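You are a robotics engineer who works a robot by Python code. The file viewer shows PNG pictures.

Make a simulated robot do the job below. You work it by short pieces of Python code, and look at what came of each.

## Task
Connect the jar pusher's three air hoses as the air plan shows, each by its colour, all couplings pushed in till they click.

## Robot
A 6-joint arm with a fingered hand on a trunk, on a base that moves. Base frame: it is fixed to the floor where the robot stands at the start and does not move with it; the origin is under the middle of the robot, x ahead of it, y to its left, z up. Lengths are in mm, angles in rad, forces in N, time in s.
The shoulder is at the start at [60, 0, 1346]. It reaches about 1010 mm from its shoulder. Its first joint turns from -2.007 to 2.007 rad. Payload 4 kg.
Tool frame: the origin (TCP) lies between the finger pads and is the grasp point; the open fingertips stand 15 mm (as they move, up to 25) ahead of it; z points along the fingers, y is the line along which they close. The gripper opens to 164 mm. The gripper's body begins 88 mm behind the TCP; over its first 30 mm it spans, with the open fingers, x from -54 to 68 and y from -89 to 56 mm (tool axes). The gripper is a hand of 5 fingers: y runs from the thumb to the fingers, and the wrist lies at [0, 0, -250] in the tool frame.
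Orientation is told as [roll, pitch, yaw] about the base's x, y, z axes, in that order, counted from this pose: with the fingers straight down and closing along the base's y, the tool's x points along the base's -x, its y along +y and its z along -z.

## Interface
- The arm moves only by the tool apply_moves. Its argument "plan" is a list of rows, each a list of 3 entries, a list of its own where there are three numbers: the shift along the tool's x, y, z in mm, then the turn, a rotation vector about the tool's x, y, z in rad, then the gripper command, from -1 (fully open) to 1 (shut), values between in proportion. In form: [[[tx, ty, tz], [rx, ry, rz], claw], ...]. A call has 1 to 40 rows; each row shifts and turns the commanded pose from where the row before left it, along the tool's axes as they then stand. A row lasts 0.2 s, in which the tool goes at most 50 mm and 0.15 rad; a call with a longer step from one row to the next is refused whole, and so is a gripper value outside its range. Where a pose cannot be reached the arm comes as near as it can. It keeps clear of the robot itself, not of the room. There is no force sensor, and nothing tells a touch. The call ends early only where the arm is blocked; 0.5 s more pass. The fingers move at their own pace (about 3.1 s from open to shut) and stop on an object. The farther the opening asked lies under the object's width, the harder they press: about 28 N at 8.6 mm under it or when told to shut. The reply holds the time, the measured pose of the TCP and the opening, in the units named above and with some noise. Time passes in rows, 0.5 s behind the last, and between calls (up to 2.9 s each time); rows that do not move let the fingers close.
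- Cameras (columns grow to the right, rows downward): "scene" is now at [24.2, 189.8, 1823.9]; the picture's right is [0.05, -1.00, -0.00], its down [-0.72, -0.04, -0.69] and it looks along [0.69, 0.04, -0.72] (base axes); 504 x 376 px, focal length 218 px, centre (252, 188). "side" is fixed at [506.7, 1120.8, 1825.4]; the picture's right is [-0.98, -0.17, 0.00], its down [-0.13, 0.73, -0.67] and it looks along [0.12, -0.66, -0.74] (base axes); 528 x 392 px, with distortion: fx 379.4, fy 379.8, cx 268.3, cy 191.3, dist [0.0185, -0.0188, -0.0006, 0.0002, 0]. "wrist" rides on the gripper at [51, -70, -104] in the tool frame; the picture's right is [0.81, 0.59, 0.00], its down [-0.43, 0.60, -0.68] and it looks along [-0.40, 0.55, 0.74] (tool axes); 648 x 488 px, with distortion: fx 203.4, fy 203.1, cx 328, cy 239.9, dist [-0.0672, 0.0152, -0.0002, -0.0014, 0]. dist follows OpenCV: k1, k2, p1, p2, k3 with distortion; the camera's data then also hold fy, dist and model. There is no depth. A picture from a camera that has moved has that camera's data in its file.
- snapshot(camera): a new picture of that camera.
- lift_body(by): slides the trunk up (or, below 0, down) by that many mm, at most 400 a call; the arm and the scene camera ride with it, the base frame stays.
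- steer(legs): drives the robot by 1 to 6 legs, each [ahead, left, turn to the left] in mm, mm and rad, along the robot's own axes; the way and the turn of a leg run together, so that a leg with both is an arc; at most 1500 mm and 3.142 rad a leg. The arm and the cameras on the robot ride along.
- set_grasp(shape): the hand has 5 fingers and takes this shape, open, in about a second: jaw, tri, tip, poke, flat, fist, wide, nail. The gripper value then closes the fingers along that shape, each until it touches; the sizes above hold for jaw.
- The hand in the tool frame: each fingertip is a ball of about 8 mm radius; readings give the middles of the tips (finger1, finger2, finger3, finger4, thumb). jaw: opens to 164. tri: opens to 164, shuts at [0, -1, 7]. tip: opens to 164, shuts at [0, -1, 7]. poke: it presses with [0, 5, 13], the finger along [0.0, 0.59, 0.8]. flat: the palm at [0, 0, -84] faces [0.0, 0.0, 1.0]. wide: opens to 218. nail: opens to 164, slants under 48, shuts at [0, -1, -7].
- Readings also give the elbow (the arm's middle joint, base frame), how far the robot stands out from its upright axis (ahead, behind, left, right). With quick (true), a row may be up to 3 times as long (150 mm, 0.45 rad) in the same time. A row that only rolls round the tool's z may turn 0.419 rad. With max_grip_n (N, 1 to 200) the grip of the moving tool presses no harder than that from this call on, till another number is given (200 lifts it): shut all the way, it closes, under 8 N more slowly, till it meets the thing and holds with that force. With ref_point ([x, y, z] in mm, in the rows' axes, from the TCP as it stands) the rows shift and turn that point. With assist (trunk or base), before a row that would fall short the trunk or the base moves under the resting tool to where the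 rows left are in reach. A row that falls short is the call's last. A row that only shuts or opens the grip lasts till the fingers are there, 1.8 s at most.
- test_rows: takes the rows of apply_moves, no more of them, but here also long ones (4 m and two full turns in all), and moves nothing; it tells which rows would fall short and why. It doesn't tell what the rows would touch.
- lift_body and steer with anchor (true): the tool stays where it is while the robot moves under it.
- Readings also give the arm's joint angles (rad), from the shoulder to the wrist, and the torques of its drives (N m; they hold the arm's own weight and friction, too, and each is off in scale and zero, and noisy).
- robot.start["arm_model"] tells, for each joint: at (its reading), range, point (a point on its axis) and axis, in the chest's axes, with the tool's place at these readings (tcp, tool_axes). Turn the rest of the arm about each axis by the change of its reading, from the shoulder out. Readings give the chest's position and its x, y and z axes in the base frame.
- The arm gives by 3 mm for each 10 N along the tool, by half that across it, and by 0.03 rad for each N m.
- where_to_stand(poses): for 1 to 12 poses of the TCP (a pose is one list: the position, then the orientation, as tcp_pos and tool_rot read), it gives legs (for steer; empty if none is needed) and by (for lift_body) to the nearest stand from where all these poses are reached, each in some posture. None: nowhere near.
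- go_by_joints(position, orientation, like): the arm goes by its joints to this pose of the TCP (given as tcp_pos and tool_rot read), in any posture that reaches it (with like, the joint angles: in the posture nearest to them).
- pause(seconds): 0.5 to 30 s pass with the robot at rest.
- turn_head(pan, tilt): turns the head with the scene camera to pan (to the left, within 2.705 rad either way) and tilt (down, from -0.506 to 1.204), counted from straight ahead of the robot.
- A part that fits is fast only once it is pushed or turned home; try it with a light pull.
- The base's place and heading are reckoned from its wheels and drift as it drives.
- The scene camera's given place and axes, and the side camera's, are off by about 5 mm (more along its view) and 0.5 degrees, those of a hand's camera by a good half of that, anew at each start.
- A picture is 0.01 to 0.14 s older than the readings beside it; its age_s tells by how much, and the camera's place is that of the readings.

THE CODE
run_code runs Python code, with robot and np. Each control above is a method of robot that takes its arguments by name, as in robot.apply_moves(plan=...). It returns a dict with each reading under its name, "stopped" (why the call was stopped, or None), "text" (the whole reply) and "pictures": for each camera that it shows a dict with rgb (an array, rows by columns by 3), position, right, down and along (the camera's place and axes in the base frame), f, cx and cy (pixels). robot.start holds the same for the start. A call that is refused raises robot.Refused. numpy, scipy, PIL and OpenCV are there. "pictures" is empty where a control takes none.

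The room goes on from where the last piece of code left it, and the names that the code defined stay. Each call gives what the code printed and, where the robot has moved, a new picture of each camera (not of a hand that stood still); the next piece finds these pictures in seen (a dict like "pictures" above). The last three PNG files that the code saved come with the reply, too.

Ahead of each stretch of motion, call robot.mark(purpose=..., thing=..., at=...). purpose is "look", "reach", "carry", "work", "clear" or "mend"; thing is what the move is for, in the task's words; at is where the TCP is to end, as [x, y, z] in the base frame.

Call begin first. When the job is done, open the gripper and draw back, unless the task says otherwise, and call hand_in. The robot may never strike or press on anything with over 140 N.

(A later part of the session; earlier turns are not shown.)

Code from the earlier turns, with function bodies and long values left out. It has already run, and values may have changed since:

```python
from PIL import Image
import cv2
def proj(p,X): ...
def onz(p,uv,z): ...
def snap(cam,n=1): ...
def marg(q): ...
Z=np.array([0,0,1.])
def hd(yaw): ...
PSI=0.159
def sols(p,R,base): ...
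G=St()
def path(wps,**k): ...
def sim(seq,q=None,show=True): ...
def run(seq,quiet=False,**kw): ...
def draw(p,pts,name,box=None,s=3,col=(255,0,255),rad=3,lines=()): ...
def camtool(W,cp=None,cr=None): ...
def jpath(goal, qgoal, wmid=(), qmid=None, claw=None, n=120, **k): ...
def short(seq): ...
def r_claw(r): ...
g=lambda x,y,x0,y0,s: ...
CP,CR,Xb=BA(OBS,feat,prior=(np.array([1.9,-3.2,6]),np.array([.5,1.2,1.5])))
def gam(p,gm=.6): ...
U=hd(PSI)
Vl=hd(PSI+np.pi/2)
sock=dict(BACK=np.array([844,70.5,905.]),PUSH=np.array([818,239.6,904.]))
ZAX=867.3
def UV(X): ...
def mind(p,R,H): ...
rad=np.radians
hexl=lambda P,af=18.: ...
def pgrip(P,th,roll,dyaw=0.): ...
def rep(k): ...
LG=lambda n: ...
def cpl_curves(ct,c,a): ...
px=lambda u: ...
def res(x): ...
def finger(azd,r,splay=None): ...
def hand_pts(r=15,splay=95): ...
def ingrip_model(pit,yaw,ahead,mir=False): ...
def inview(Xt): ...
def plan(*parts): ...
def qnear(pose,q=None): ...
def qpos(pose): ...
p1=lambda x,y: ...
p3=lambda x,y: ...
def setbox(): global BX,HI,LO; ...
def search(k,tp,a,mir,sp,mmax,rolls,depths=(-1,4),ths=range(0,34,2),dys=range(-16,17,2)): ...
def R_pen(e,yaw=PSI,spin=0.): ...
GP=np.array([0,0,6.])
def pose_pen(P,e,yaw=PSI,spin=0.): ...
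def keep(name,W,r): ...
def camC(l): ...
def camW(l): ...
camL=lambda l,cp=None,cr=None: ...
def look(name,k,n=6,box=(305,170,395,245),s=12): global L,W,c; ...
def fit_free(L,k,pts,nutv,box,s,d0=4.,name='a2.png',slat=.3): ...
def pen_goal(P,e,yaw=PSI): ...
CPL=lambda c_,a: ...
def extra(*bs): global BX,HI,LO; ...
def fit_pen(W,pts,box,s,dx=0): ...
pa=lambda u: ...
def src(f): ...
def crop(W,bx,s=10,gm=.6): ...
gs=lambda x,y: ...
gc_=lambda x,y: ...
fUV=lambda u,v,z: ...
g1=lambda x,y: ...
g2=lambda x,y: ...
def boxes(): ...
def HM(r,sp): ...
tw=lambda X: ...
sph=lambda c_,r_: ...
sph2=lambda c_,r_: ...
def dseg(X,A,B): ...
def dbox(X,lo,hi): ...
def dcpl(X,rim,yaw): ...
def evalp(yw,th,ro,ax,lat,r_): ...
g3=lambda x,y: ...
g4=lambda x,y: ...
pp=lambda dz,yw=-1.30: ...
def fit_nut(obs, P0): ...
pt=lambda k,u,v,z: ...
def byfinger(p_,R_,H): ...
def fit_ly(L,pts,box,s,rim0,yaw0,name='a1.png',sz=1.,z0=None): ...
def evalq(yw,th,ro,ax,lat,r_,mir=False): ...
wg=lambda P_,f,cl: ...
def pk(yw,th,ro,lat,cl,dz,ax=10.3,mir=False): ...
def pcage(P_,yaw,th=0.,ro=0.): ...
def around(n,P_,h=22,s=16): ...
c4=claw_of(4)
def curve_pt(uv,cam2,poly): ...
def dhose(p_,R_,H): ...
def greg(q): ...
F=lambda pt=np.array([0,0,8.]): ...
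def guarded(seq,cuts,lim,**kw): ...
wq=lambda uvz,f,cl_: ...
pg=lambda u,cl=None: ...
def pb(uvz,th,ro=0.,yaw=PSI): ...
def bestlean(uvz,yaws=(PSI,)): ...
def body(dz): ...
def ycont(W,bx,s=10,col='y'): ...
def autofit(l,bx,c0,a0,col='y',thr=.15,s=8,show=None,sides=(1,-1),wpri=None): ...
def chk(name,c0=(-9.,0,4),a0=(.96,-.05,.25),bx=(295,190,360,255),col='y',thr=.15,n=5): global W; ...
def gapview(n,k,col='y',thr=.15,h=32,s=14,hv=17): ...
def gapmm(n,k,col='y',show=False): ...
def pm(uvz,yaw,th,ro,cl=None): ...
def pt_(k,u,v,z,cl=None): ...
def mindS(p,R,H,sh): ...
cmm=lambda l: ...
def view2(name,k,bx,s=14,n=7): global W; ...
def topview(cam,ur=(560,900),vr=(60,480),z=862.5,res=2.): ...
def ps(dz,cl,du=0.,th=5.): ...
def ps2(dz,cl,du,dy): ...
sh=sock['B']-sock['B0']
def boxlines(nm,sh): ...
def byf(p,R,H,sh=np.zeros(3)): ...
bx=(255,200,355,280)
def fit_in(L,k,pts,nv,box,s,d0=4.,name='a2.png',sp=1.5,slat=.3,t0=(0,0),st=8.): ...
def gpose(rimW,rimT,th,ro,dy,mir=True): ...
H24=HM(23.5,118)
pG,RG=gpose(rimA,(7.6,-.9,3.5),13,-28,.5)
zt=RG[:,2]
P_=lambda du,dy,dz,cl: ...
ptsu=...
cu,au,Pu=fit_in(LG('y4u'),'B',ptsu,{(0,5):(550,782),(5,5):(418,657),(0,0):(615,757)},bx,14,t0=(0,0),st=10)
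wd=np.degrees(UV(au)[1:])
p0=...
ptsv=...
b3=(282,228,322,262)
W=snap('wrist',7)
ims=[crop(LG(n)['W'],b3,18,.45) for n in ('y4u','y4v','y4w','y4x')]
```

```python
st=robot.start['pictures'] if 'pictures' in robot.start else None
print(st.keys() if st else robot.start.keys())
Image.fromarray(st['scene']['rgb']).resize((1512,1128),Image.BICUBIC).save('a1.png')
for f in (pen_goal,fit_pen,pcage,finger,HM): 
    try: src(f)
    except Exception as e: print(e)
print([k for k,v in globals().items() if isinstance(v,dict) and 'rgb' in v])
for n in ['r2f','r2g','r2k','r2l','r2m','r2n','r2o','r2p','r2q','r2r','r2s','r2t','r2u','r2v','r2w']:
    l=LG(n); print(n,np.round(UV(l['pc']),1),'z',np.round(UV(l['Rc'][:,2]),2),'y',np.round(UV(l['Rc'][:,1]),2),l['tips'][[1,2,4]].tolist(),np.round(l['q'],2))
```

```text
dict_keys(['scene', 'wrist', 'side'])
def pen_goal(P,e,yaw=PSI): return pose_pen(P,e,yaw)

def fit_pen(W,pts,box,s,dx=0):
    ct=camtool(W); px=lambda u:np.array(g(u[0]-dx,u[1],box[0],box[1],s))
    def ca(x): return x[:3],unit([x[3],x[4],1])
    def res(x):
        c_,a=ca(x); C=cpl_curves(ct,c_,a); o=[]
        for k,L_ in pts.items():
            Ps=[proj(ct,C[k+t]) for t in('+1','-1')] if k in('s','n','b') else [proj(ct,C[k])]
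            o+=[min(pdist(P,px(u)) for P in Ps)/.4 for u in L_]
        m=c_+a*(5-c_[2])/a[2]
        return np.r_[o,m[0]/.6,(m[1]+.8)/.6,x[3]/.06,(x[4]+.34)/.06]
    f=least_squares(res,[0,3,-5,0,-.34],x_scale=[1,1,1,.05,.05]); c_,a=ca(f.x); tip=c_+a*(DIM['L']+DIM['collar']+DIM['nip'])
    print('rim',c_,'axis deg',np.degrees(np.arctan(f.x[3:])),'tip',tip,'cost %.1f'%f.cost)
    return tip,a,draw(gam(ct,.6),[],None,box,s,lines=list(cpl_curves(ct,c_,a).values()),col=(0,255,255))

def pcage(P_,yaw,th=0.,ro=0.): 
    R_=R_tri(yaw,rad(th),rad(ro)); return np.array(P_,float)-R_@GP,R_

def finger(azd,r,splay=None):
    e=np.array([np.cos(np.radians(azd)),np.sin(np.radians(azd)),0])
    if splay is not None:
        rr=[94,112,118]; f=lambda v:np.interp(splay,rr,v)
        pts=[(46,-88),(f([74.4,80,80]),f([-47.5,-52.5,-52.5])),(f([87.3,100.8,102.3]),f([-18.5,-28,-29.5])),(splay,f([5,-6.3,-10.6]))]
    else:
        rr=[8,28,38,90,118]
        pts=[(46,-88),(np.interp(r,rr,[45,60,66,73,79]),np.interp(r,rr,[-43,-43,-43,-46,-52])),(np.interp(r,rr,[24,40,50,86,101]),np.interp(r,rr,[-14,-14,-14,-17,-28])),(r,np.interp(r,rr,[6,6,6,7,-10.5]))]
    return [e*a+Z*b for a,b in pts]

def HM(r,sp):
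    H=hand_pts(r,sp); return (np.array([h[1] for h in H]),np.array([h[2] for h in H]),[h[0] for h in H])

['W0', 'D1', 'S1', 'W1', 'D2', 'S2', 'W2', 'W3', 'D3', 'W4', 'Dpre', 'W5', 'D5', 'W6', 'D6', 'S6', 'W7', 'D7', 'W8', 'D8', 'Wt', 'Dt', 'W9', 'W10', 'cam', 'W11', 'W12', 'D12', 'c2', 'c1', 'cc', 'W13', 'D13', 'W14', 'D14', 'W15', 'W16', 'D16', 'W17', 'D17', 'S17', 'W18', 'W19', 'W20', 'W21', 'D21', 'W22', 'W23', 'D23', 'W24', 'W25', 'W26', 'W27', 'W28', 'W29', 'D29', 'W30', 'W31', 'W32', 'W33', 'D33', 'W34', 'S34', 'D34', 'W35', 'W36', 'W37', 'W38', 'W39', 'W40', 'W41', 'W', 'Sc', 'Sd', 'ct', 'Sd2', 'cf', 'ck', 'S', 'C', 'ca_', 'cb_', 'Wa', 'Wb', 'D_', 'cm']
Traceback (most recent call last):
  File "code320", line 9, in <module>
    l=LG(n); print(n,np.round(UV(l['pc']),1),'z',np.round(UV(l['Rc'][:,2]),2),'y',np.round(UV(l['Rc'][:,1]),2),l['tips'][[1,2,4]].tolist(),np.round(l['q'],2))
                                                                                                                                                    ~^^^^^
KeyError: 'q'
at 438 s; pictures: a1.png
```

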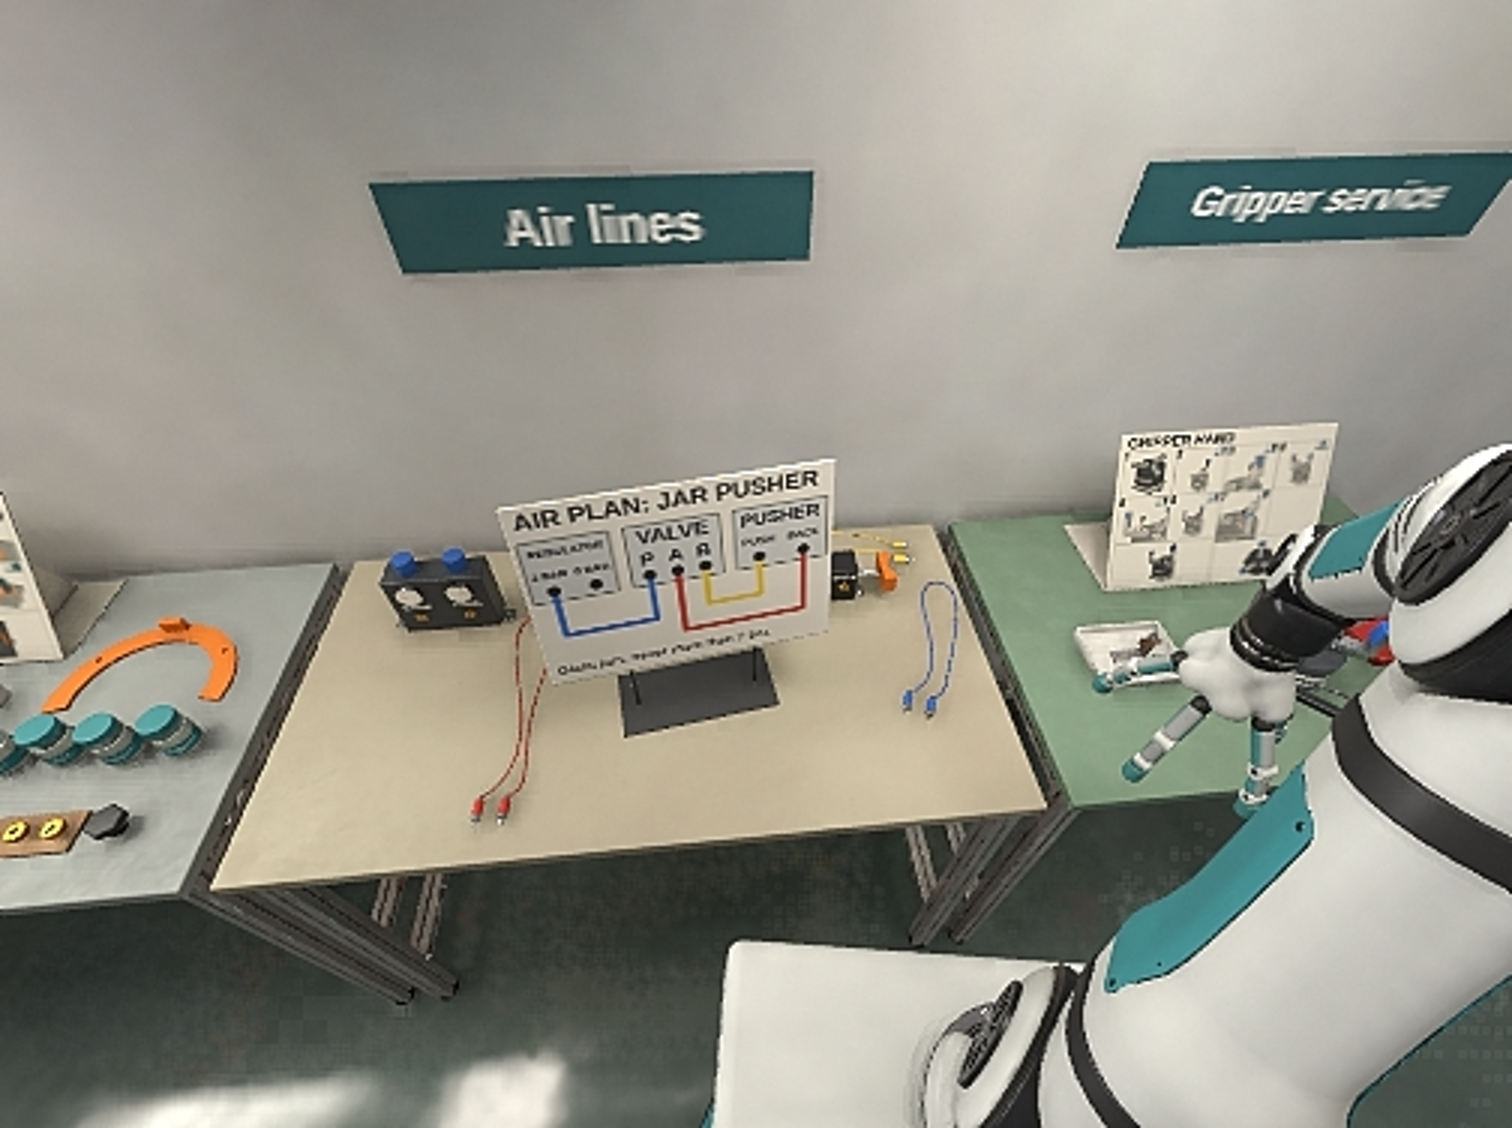

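```python
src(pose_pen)
for n in ['r2c','r2d','r2e','r2f','r2g','r2h','r2i','r2j','r2k','r2l','r2m','r2n','r2o','r2p','r2q','r2r','r2s','r2t','r2u','r2v','r2w']:
    l=LG(n); print(n,np.round(UV(l['pc']),1),'z',np.round(UV(l['Rc'][:,2]),2),'y',np.round(UV(l['Rc'][:,1]),2),l['tips'][[1,2,4]].tolist(),l['tips'][0].tolist())
ims=[]
for n in ['r2g','r2i','r2k','r2l','r2m','r2n','r2o','r2p','r2q','r2r','r2s','r2t']:
    im=crop(LG(n)['W'],(270,160,390,280),3,.6).copy(); cv2.putText(im,n,(5,20),0,.7,(0,255,255),2); ims.append(im)
Image.fromarray(np.vstack([np.hstack(ims[:4]),np.hstack(ims[4:8]),np.hstack(ims[8:])])).save('a1.png')
```

```text
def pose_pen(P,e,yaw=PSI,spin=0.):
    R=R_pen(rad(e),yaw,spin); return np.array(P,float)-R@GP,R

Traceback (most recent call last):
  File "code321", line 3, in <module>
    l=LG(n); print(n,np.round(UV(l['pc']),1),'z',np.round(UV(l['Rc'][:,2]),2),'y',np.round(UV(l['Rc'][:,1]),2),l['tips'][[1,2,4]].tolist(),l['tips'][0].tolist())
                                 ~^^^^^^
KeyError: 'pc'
at 438 s; pictures: none, as the robot has not moved
```

```python
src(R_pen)
for n in ['r2c','r2d','r2e','r2f','r2g','r2h','r2i','r2j','r2k','r2l','r2m','r2n','r2o','r2p','r2q','r2r','r2s','r2t','r2u','r2v','r2w']:
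    l=LG(n); p=l.get('pc',l['p']); R=l.get('Rc',l['R']); print(n,'c' if 'pc' in l else 'm',np.round(UV(p),1),'z',np.round(UV(R[:,2]),2),'y',np.round(UV(R[:,1]),2),l['tips'][[1,2,4]].tolist(),l['tips'][0].tolist())
ims=[]
for n in ['r2g','r2i','r2k','r2l','r2m','r2n','r2o','r2p','r2q','r2r','r2s','r2t']:
    im=crop(LG(n)['W'],(265,150,395,280),3,.6).copy(); cv2.putText(im,n,(5,20),0,.7,(0,255,255),2); ims.append(im)
Image.fromarray(np.vstack([np.hstack(ims[:4]),np.hstack(ims[4:8]),np.hstack(ims[8:])])).save('a1.png')
```

```text
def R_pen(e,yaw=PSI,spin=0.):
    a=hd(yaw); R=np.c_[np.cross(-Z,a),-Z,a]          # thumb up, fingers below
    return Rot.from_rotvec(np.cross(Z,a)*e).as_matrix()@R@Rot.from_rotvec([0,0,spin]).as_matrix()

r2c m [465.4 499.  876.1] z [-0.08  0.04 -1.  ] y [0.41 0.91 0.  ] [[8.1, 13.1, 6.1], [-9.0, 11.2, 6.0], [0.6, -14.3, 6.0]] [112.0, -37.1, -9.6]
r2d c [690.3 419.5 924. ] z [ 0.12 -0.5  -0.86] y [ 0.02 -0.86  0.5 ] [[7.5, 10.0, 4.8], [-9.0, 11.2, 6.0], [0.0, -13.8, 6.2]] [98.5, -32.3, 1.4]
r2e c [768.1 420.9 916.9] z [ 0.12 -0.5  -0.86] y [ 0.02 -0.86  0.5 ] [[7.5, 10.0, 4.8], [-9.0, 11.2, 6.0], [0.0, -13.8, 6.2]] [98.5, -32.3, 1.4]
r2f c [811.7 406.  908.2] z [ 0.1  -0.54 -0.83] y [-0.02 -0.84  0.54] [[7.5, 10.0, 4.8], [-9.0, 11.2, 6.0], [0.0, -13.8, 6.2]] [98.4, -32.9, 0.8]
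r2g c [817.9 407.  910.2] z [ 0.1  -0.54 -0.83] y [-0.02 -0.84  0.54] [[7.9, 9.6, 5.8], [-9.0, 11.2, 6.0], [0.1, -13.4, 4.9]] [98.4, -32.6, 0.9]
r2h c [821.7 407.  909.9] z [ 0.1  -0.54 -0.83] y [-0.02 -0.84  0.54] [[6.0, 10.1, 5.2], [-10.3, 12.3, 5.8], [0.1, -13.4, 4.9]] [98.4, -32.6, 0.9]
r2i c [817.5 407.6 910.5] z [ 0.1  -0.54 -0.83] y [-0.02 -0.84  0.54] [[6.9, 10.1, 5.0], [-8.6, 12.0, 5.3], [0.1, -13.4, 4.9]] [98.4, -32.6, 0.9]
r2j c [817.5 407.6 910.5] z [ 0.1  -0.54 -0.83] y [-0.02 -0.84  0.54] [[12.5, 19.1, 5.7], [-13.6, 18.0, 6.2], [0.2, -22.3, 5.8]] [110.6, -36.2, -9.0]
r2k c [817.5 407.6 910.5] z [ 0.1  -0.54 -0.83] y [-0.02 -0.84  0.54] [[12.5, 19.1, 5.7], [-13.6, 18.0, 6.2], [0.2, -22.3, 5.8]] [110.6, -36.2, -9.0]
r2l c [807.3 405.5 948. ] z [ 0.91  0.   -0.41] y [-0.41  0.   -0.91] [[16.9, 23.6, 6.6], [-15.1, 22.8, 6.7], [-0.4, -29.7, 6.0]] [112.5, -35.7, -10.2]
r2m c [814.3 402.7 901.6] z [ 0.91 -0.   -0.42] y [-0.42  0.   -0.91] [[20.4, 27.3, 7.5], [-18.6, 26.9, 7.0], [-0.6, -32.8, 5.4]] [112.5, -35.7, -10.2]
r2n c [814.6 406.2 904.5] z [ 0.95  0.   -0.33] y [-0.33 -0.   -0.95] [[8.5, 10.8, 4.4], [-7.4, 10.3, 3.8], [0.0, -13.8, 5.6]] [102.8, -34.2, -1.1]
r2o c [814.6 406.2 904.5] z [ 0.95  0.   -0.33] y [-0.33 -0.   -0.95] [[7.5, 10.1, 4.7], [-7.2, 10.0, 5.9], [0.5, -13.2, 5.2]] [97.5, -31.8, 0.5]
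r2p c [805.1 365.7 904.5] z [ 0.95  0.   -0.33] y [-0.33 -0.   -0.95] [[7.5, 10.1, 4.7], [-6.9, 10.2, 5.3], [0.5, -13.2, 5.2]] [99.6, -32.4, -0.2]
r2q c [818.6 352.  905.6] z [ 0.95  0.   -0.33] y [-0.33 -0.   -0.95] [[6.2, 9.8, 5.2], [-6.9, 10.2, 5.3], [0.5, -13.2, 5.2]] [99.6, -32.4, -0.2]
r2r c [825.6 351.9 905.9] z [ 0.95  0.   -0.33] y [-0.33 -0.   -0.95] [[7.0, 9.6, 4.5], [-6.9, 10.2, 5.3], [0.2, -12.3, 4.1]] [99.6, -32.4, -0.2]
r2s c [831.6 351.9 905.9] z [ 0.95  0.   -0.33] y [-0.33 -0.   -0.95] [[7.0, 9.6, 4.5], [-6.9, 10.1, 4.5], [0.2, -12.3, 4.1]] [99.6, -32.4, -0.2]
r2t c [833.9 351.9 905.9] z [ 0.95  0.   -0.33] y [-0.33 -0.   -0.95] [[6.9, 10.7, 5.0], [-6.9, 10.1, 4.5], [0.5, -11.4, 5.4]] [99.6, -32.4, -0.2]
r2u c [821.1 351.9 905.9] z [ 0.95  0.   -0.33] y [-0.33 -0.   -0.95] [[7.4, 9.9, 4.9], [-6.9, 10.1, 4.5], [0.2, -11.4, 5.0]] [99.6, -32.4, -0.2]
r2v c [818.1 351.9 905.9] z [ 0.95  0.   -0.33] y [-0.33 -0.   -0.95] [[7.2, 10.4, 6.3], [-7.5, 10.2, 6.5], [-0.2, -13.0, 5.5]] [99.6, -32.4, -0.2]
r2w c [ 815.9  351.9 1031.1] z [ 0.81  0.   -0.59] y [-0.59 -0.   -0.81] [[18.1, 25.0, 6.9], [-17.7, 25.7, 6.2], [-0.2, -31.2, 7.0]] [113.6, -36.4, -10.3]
at 438 s; pictures: a1.png
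```

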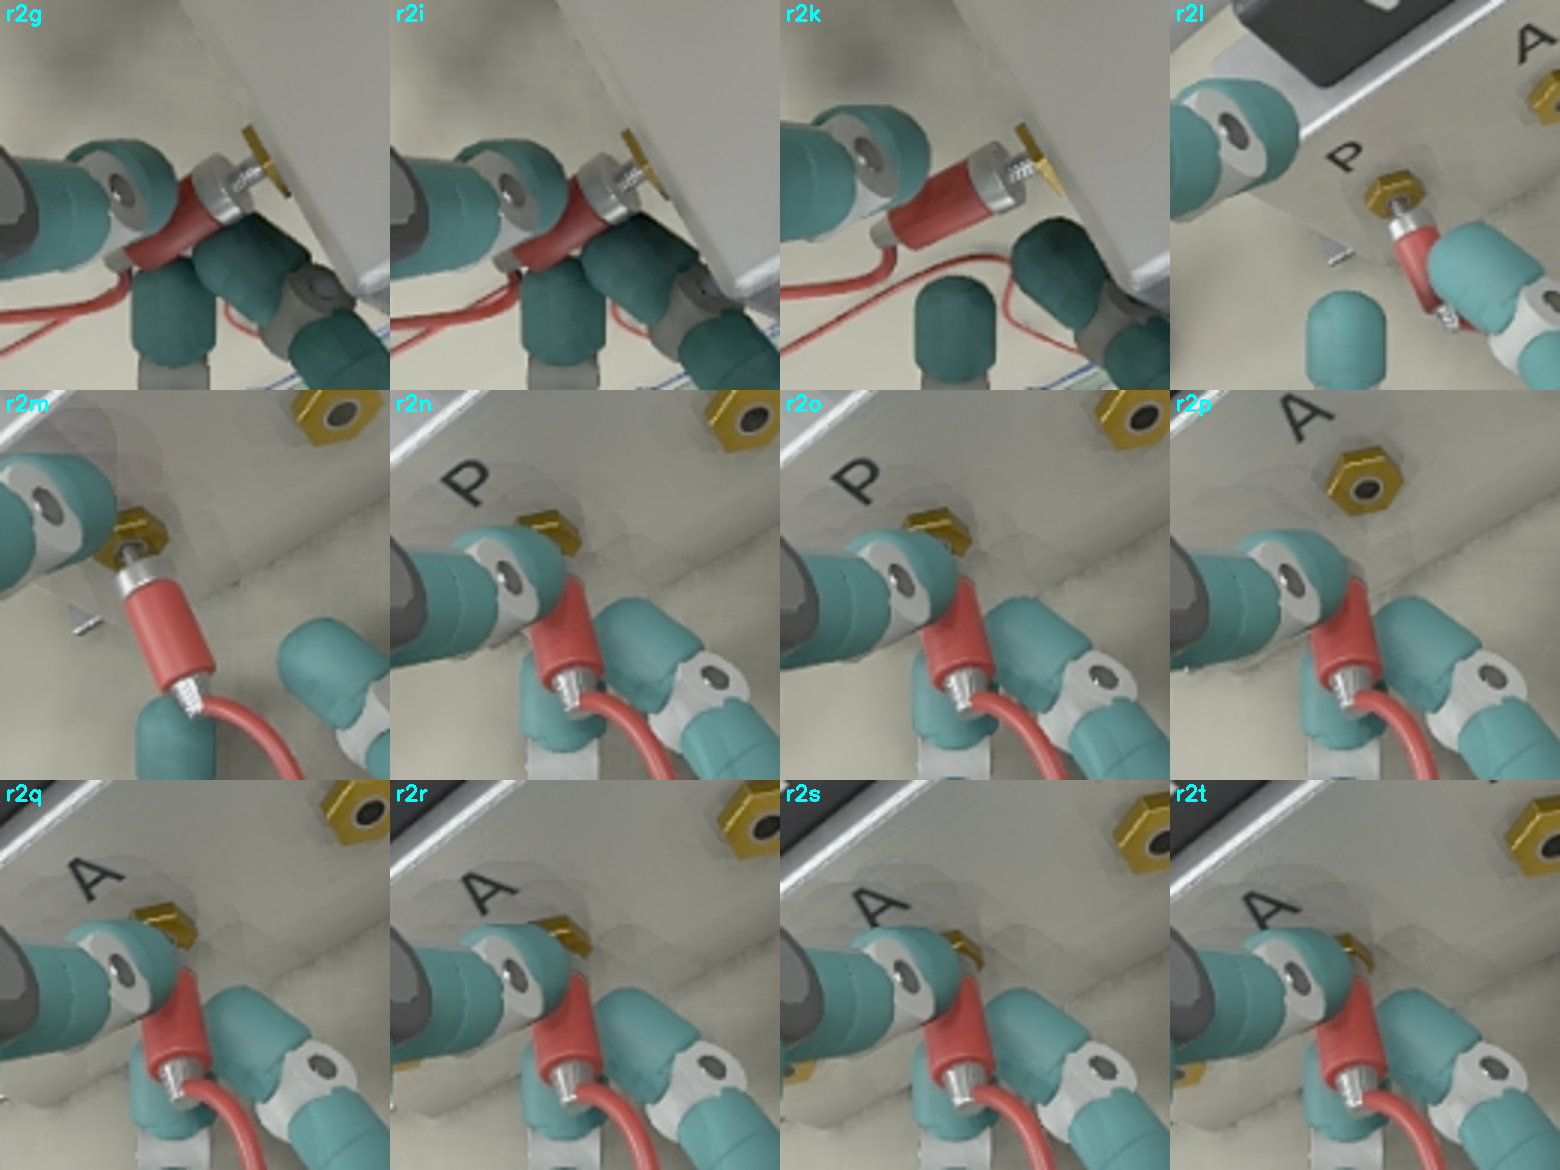

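```python
PLUG=['BACK','A','PUSH','B']; setbox()
offA=LG('r2t')['pc']-sock['A']-7.5*U; print(UV(offA))
Rp=LG('r2t')['Rc']
for k in ('P','R1'):
    for base in [(270,170,1190),(270,170,1100),(270,170,1000),(270,170,1290),(270,270,1190),(270,350,1190),(270,450,1190)]:
        ss=sols(sock[k]+offA,Rp,base); print(k,base,[ (np.round(s,2).tolist(),round(float(marg(s).min()),2)) for s in ss])
Hp=HM(12.5,104)
for spin in (-10,-5,0,5,10):
    for e in (17,20):
        R=R_pen(rad(e),PSI,rad(spin)); p=sock['R1']+offA+Rp@GP-R@GP+2*U; print(spin,e,mind(p,R,Hp),mind(p-8*U,R,HM(31,118)))
```

```text
[-16.37   0.2    3.35]
P (270, 170, 1190) [([-1.04, 0.88, 2.16, -2.23, 1.18, -0.08], 0.24), ([-1.04, 0.88, 2.16, 0.91, -1.18, 3.06], -0.06)]
P (270, 170, 1100) [([-1.04, 0.61, 2.27, -2.17, 1.08, -0.23], 0.29), ([-1.04, 0.61, 2.27, 0.98, -1.08, 2.91], 0.09)]
P (270, 170, 1000) [([-1.04, 0.32, 2.32, -2.04, 0.96, -0.47], 0.24), ([-1.04, 0.32, 2.32, 1.1, -0.96, 2.67], 0.24)]
P (270, 170, 1290) [([-1.04, 1.17, 1.98, -2.26, 1.24, 0.01], 0.17), ([-1.04, 1.17, 1.98, 0.88, -1.24, -3.13], -0.13)]
P (270, 270, 1190) [([-0.87, 0.85, 2.38, -2.45, 1.31, 0.06], 0.11), ([-0.87, 0.85, 2.38, 0.69, -1.31, -3.08], -0.08)]
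P (270, 350, 1190) [([-0.65, 0.87, 2.51, -2.67, 1.45, 0.11], -0.03), ([-0.65, 0.87, 2.51, 0.47, -1.45, -3.03], -0.03)]
P (270, 450, 1190) [([-0.23, 0.9, 2.6, -3.07, 1.6, 0.03], -0.21), ([-0.23, 0.9, 2.6, 0.07, -1.6, -3.12], -0.18)]
R1 (270, 170, 1190) [([-1.34, 1.23, 1.21, -1.64, 1.07, -0.75], 0.34), ([-1.34, 1.23, 1.21, 1.5, -1.07, 2.39], 0.34)]
R1 (270, 170, 1100) [([-1.34, 1.03, 1.32, -1.6, 1.07, -0.84], 0.35), ([-1.34, 1.03, 1.32, 1.54, -1.07, 2.3], 0.35)]
R1 (270, 170, 1000) [([-1.34, 0.85, 1.37, -1.52, 1.07, -1.0], 0.35), ([-1.34, 0.85, 1.37, 1.62, -1.07, 2.15], 0.35)]
R1 (270, 170, 1290) [([-1.34, 1.49, 0.99, -1.66, 1.07, -0.71], 0.34), ([-1.34, 1.49, 0.99, 1.48, -1.07, 2.43], 0.34)]
R1 (270, 270, 1190) [([-1.3, 1.05, 1.63, -1.81, 1.08, -0.47], 0.33), ([-1.3, 1.05, 1.63, 1.33, -1.08, 2.67], 0.33)]
R1 (270, 350, 1190) [([-1.25, 0.95, 1.9, -1.94, 1.12, -0.29], 0.3), ([-1.25, 0.95, 1.9, 1.2, -1.12, 2.85], 0.15)]
R1 (270, 450, 1190) [([-1.17, 0.87, 2.18, -2.1, 1.19, -0.08], 0.22), ([-1.17, 0.87, 2.18, 1.04, -1.19, 3.06], -0.06)]
-10 17 (np.float64(-12.115287415847092), 'f1/gauge') (np.float64(-3.9921855730081006), 'f3/table')
-10 20 (np.float64(-12.398242340939191), 'f1/gauge') (np.float64(-2.466529829476741), 'th/gauge')
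-5 17 (np.float64(-9.721054015232426), 'f1/gauge') (np.float64(-1.6855509965073567), 'th/gauge')
-5 20 (np.float64(-9.622213969532936), 'f1/gauge') (np.float64(-2.8111977734438165), 'th/gauge')
0 17 (np.float64(-1.6072160296568798), 'f1/gauge') (np.float64(-1.7994738312531027), 'th/gauge')
0 20 (np.float64(-1.8542466850179595), 'f1/gauge') (np.float64(-2.9253454443217333), 'th/gauge')
5 17 (np.float64(1.5592607235395235), 'th/reg') (np.float64(-1.6855509965073567), 'th/gauge')
5 20 (np.float64(0.9410168322299342), 'th/reg') (np.float64(-2.8111977734438165), 'th/gauge')
10 17 (np.float64(1.6008759803455632), 'th/reg') (np.float64(-3.9921855730081006), 'f2/table')
10 20 (np.float64(0.9896988895816321), 'th/reg') (np.float64(-2.466529829476741), 'th/gauge')
at 438 s; pictures: none, as the robot has not moved
```

```python
c24=r_claw(24)
B_=lambda du,out,cl:(P_(du,-.8,-2,cl)[0]-out*zt,RG,cl)
robot.mark(purpose='clear',thing='yellow coupling in valve port B',at=B_(-2,48,c24)[0].tolist())
seq=[B_(5,0,c4),B_(5.3,0,c24),B_(4.3,0,c24),B_(2,0,c24),B_(-.5,1,c24),B_(-2,6,c24),B_(-2,15,c24),B_(-2,27,c24),B_(-2,39,c24),B_(-2,46,c24)]
print([round(min(byf(p,R,H24,sh).values()),1) for p,R,c in seq])
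run(seq,max_grip_n=22)
W=snap('wrist',1); W=snap('wrist',6); keep('y4y',W,G.r); S=snap('scene',4); D_=snap('side',4); print(F())
Image.fromarray(around('y4y',sock['B']-14*U,30,16)).save('a1.png')
Image.fromarray(np.hstack([crop(S,(325,160,385,220),12,1.),crop(D_,(255,105,315,165),12,1.)])).save('a2.png')
```

```text
[np.float64(-1.8), np.float64(-2.1), np.float64(-1.2), np.float64(1.0), np.float64(3.9), np.float64(5.2), np.float64(8.1), np.float64(14.6), np.float64(18.6), np.float64(21.2)]
t 441.1 p [751.8 398.7 946.8] err [-0.2  0.9  3.4] rot err mrad [-4.  -0.4 -1. ] open 32.0
 tips [[113.6, -37.3, -10.5], [14.1, 19.7, 6.4], [-14.3, 19.3, 5.7], [-113.1, -38.0, -11.0], [0.2, -24.6, 7.5]]
 q [-0.279, 0.401, 0.0, 2.25, 1.213, 0.469, -2.491] tau [0.65, -17.16, 0.72, -4.66, 0.19, 0.24, -0.2]
[-1.06 -0.52  0.43]
at 441 s; pictures: scene, wrist, side, a1.png, a2.png
```

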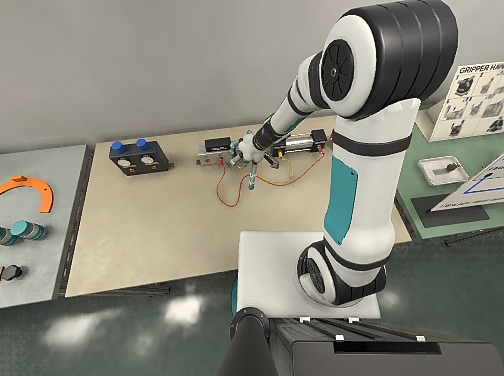

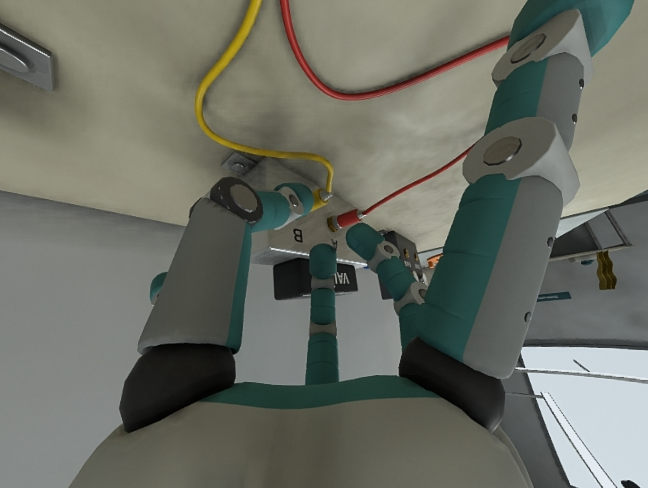

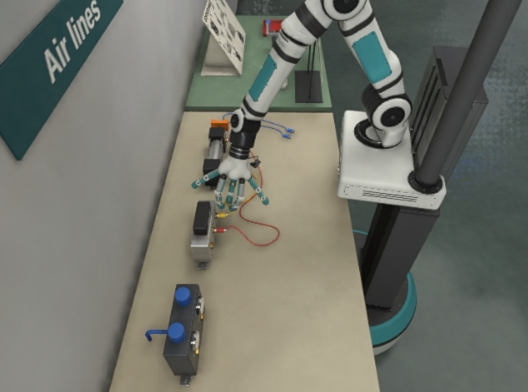

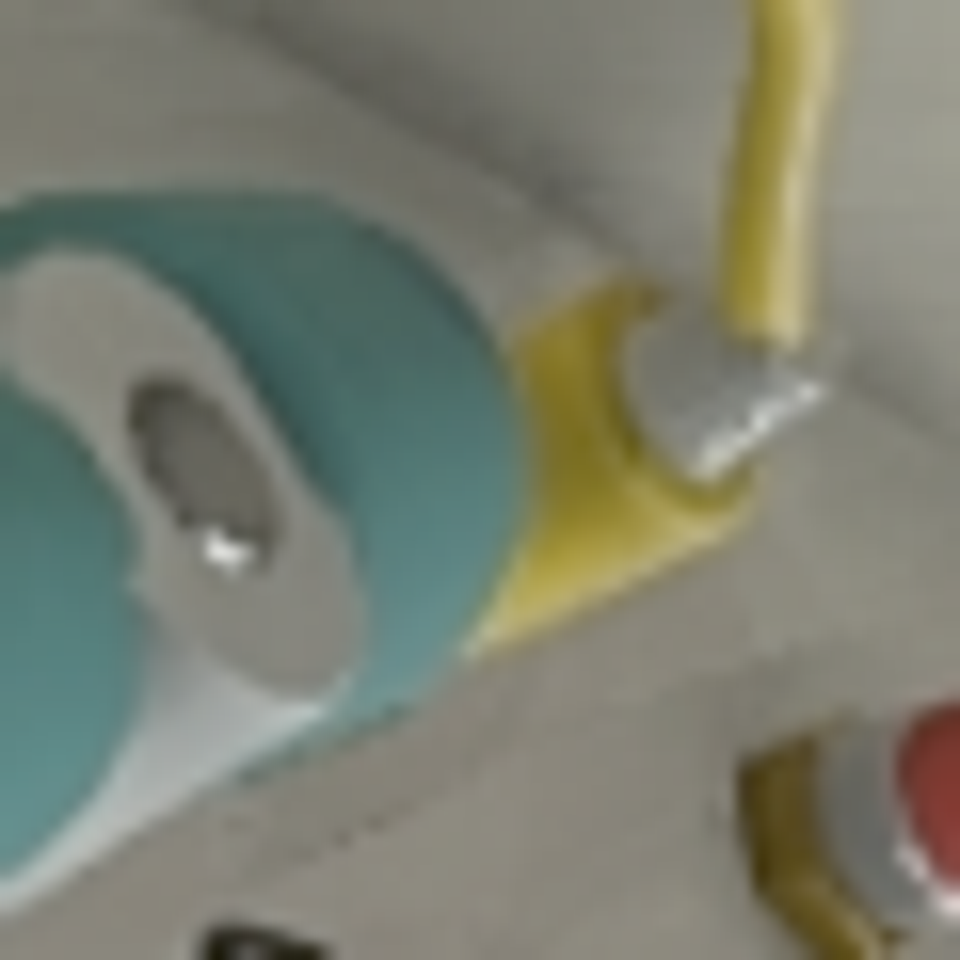

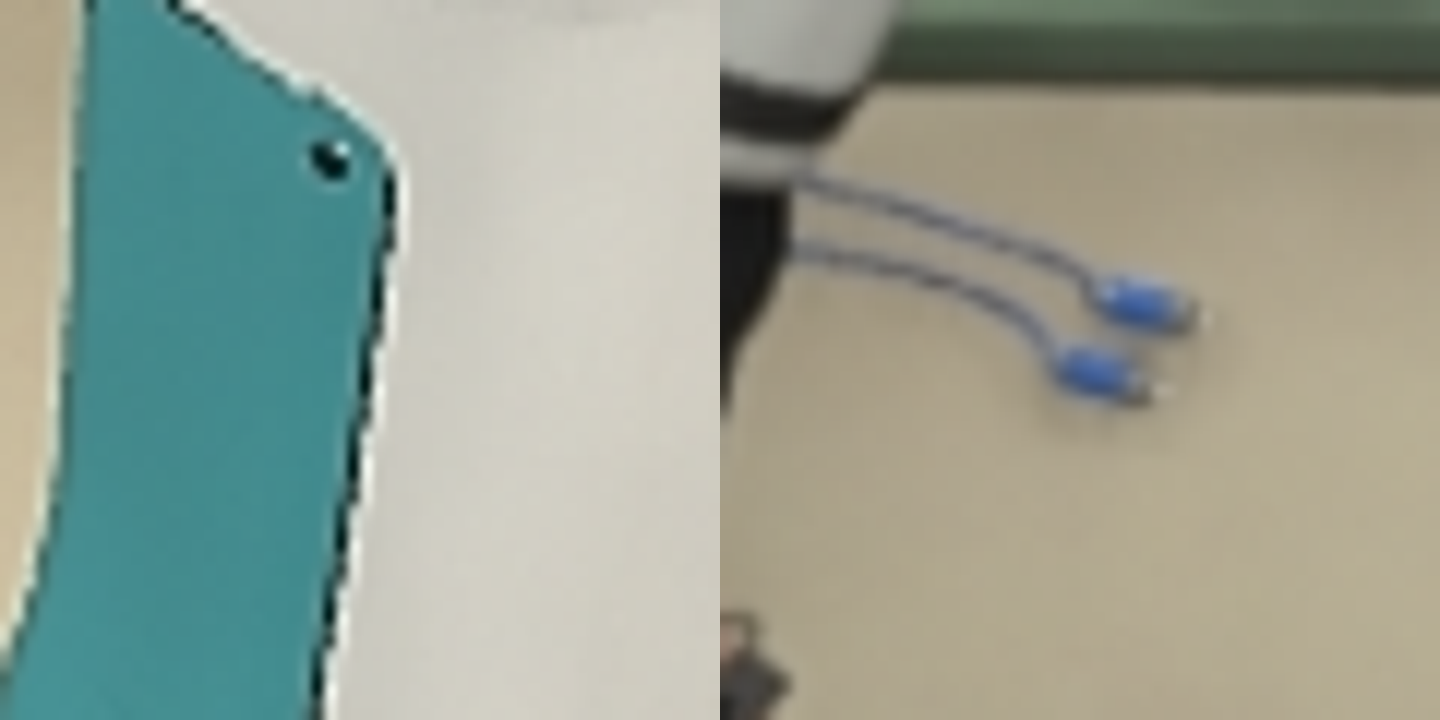

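```python
l=LG('y4y'); cm=camtool(l['W'],l['p']+l['R']@CP,l['R']@CR); u=np.round(proj(camL(l),sock['B']-14*U)).astype(int)
ls=list(cpl_curves(camL(l),sock['B']-27.2*U,U).values())+list(cpl_curves(camL(l),sock['B']+55*Vl-27.2*U,U).values())+[hexl(sock['B']+55*Vl,16)]
draw(gam(camL(l),.6),[],'a2.png',(295,180,375,240),16,lines=ls,col=(0,255,255))
Xd=[onz(D_,g(*u,255,105,12),ZAX) for u in ((342,366),(405,385),(442,393))]; d=Xd[2]-Xd[0]; print(np.array(Xd),np.arctan2(d[1],d[0]))
MIR=False; yn=2.92; rn=np.array([630.,-33,ZAX])-10.9*hd(yn); AX=8.8
goal=pk(yn,5,0,0,r_claw(20),40,ax=AX); qg=qnear(goal[:2]); print(sols(*goal[:2],G.cp),qg)
wr0=G.pc-250*G.Rc[:,2]; wr1=goal[0]-250*goal[1][:,2]
wm=[wr0+.25*(wr1-wr0)+45*Z-25*U, wr0+0.75*(wr1-wr0)+45*Z]
seq=jpath(goal,qg,wmid=wm,claw=r_claw(20),v=38,w=.13,ramp=3); Q=sim(seq); print(short(seq))
print([int(mind(p,R,H24)[0]) for p,R,c in seq]); print([np.round(UV(p)).astype(int).tolist() for p,R,c in seq[::2]])
```

```text
[[651.75 -46.6  867.3 ]
 [629.98 -40.52 867.3 ]
 [617.5  -38.56 867.3 ]] 2.911116243935695
[array([ 0.57,  0.37,  2.29, -0.06,  0.56, -1.87]), array([ 0.57,  0.37,  2.29,  3.09, -0.56,  1.27])] [ 0.57  0.37  2.29 -0.06  0.56 -1.87]
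rows 16 end q [ 0.56  0.37  2.29 -0.05  0.56 -1.87] min margins [1.39 0.49 0.15 1.65 0.85 0.51] max step [0.07 0.07 0.05 0.11 0.01 0.06]
every row is in reach
[26, 38, 57, 45, 42, 38, 41, 42, 39, 46, 59, 76, 63, 51, 43, 38]
[[800, 267, 947], [776, 233, 965], [750, 168, 976], [732, 97, 970], [716, 27, 965], [694, -43, 961], [656, -99, 940], [626, -127, 919]]
at 441 s; pictures: scene, wrist, side, a2.png
```

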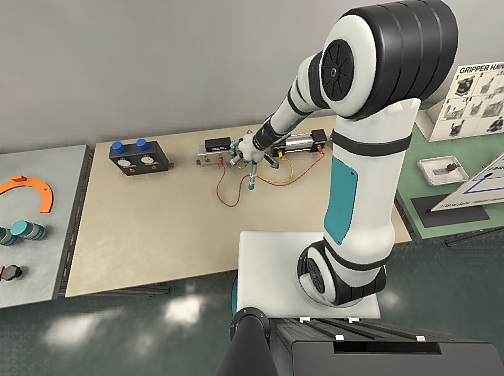

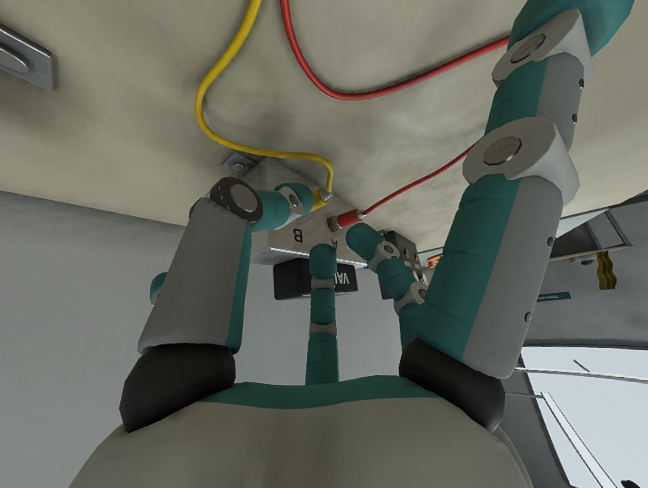

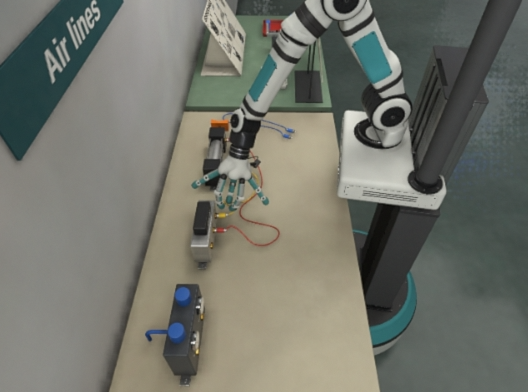

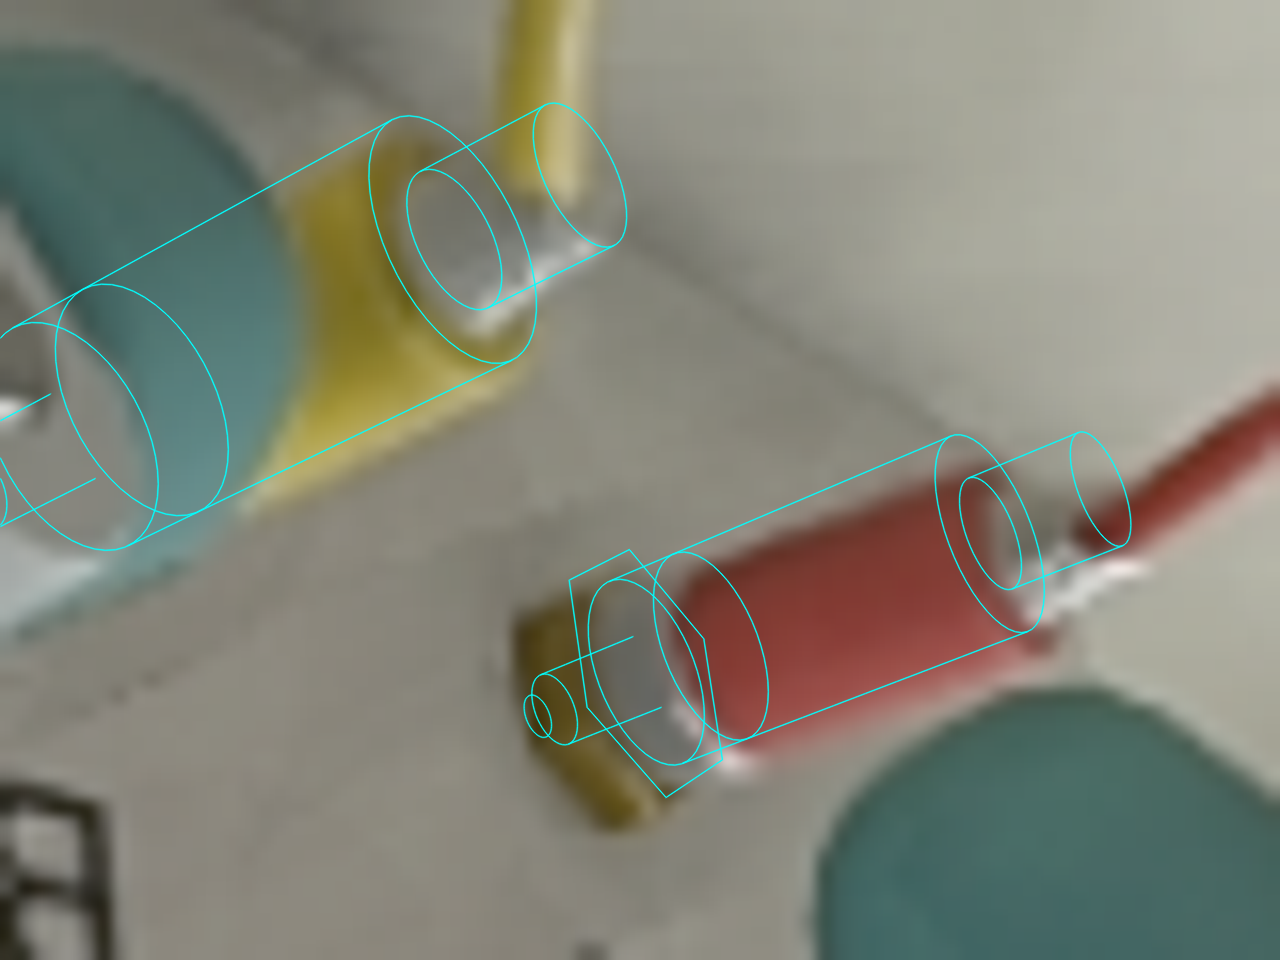

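```python
bA=(320,200,372,240); Image.fromarray(crop(LG('y4y')['W'],bA,28,.5)).save('a1.png')
bE=(150,200,210,242); Image.fromarray(crop(LG('y4e')['W'],bE,24,.6)).save('a2.png')
```

```text
at 441 s; pictures: a1.png, a2.png
```

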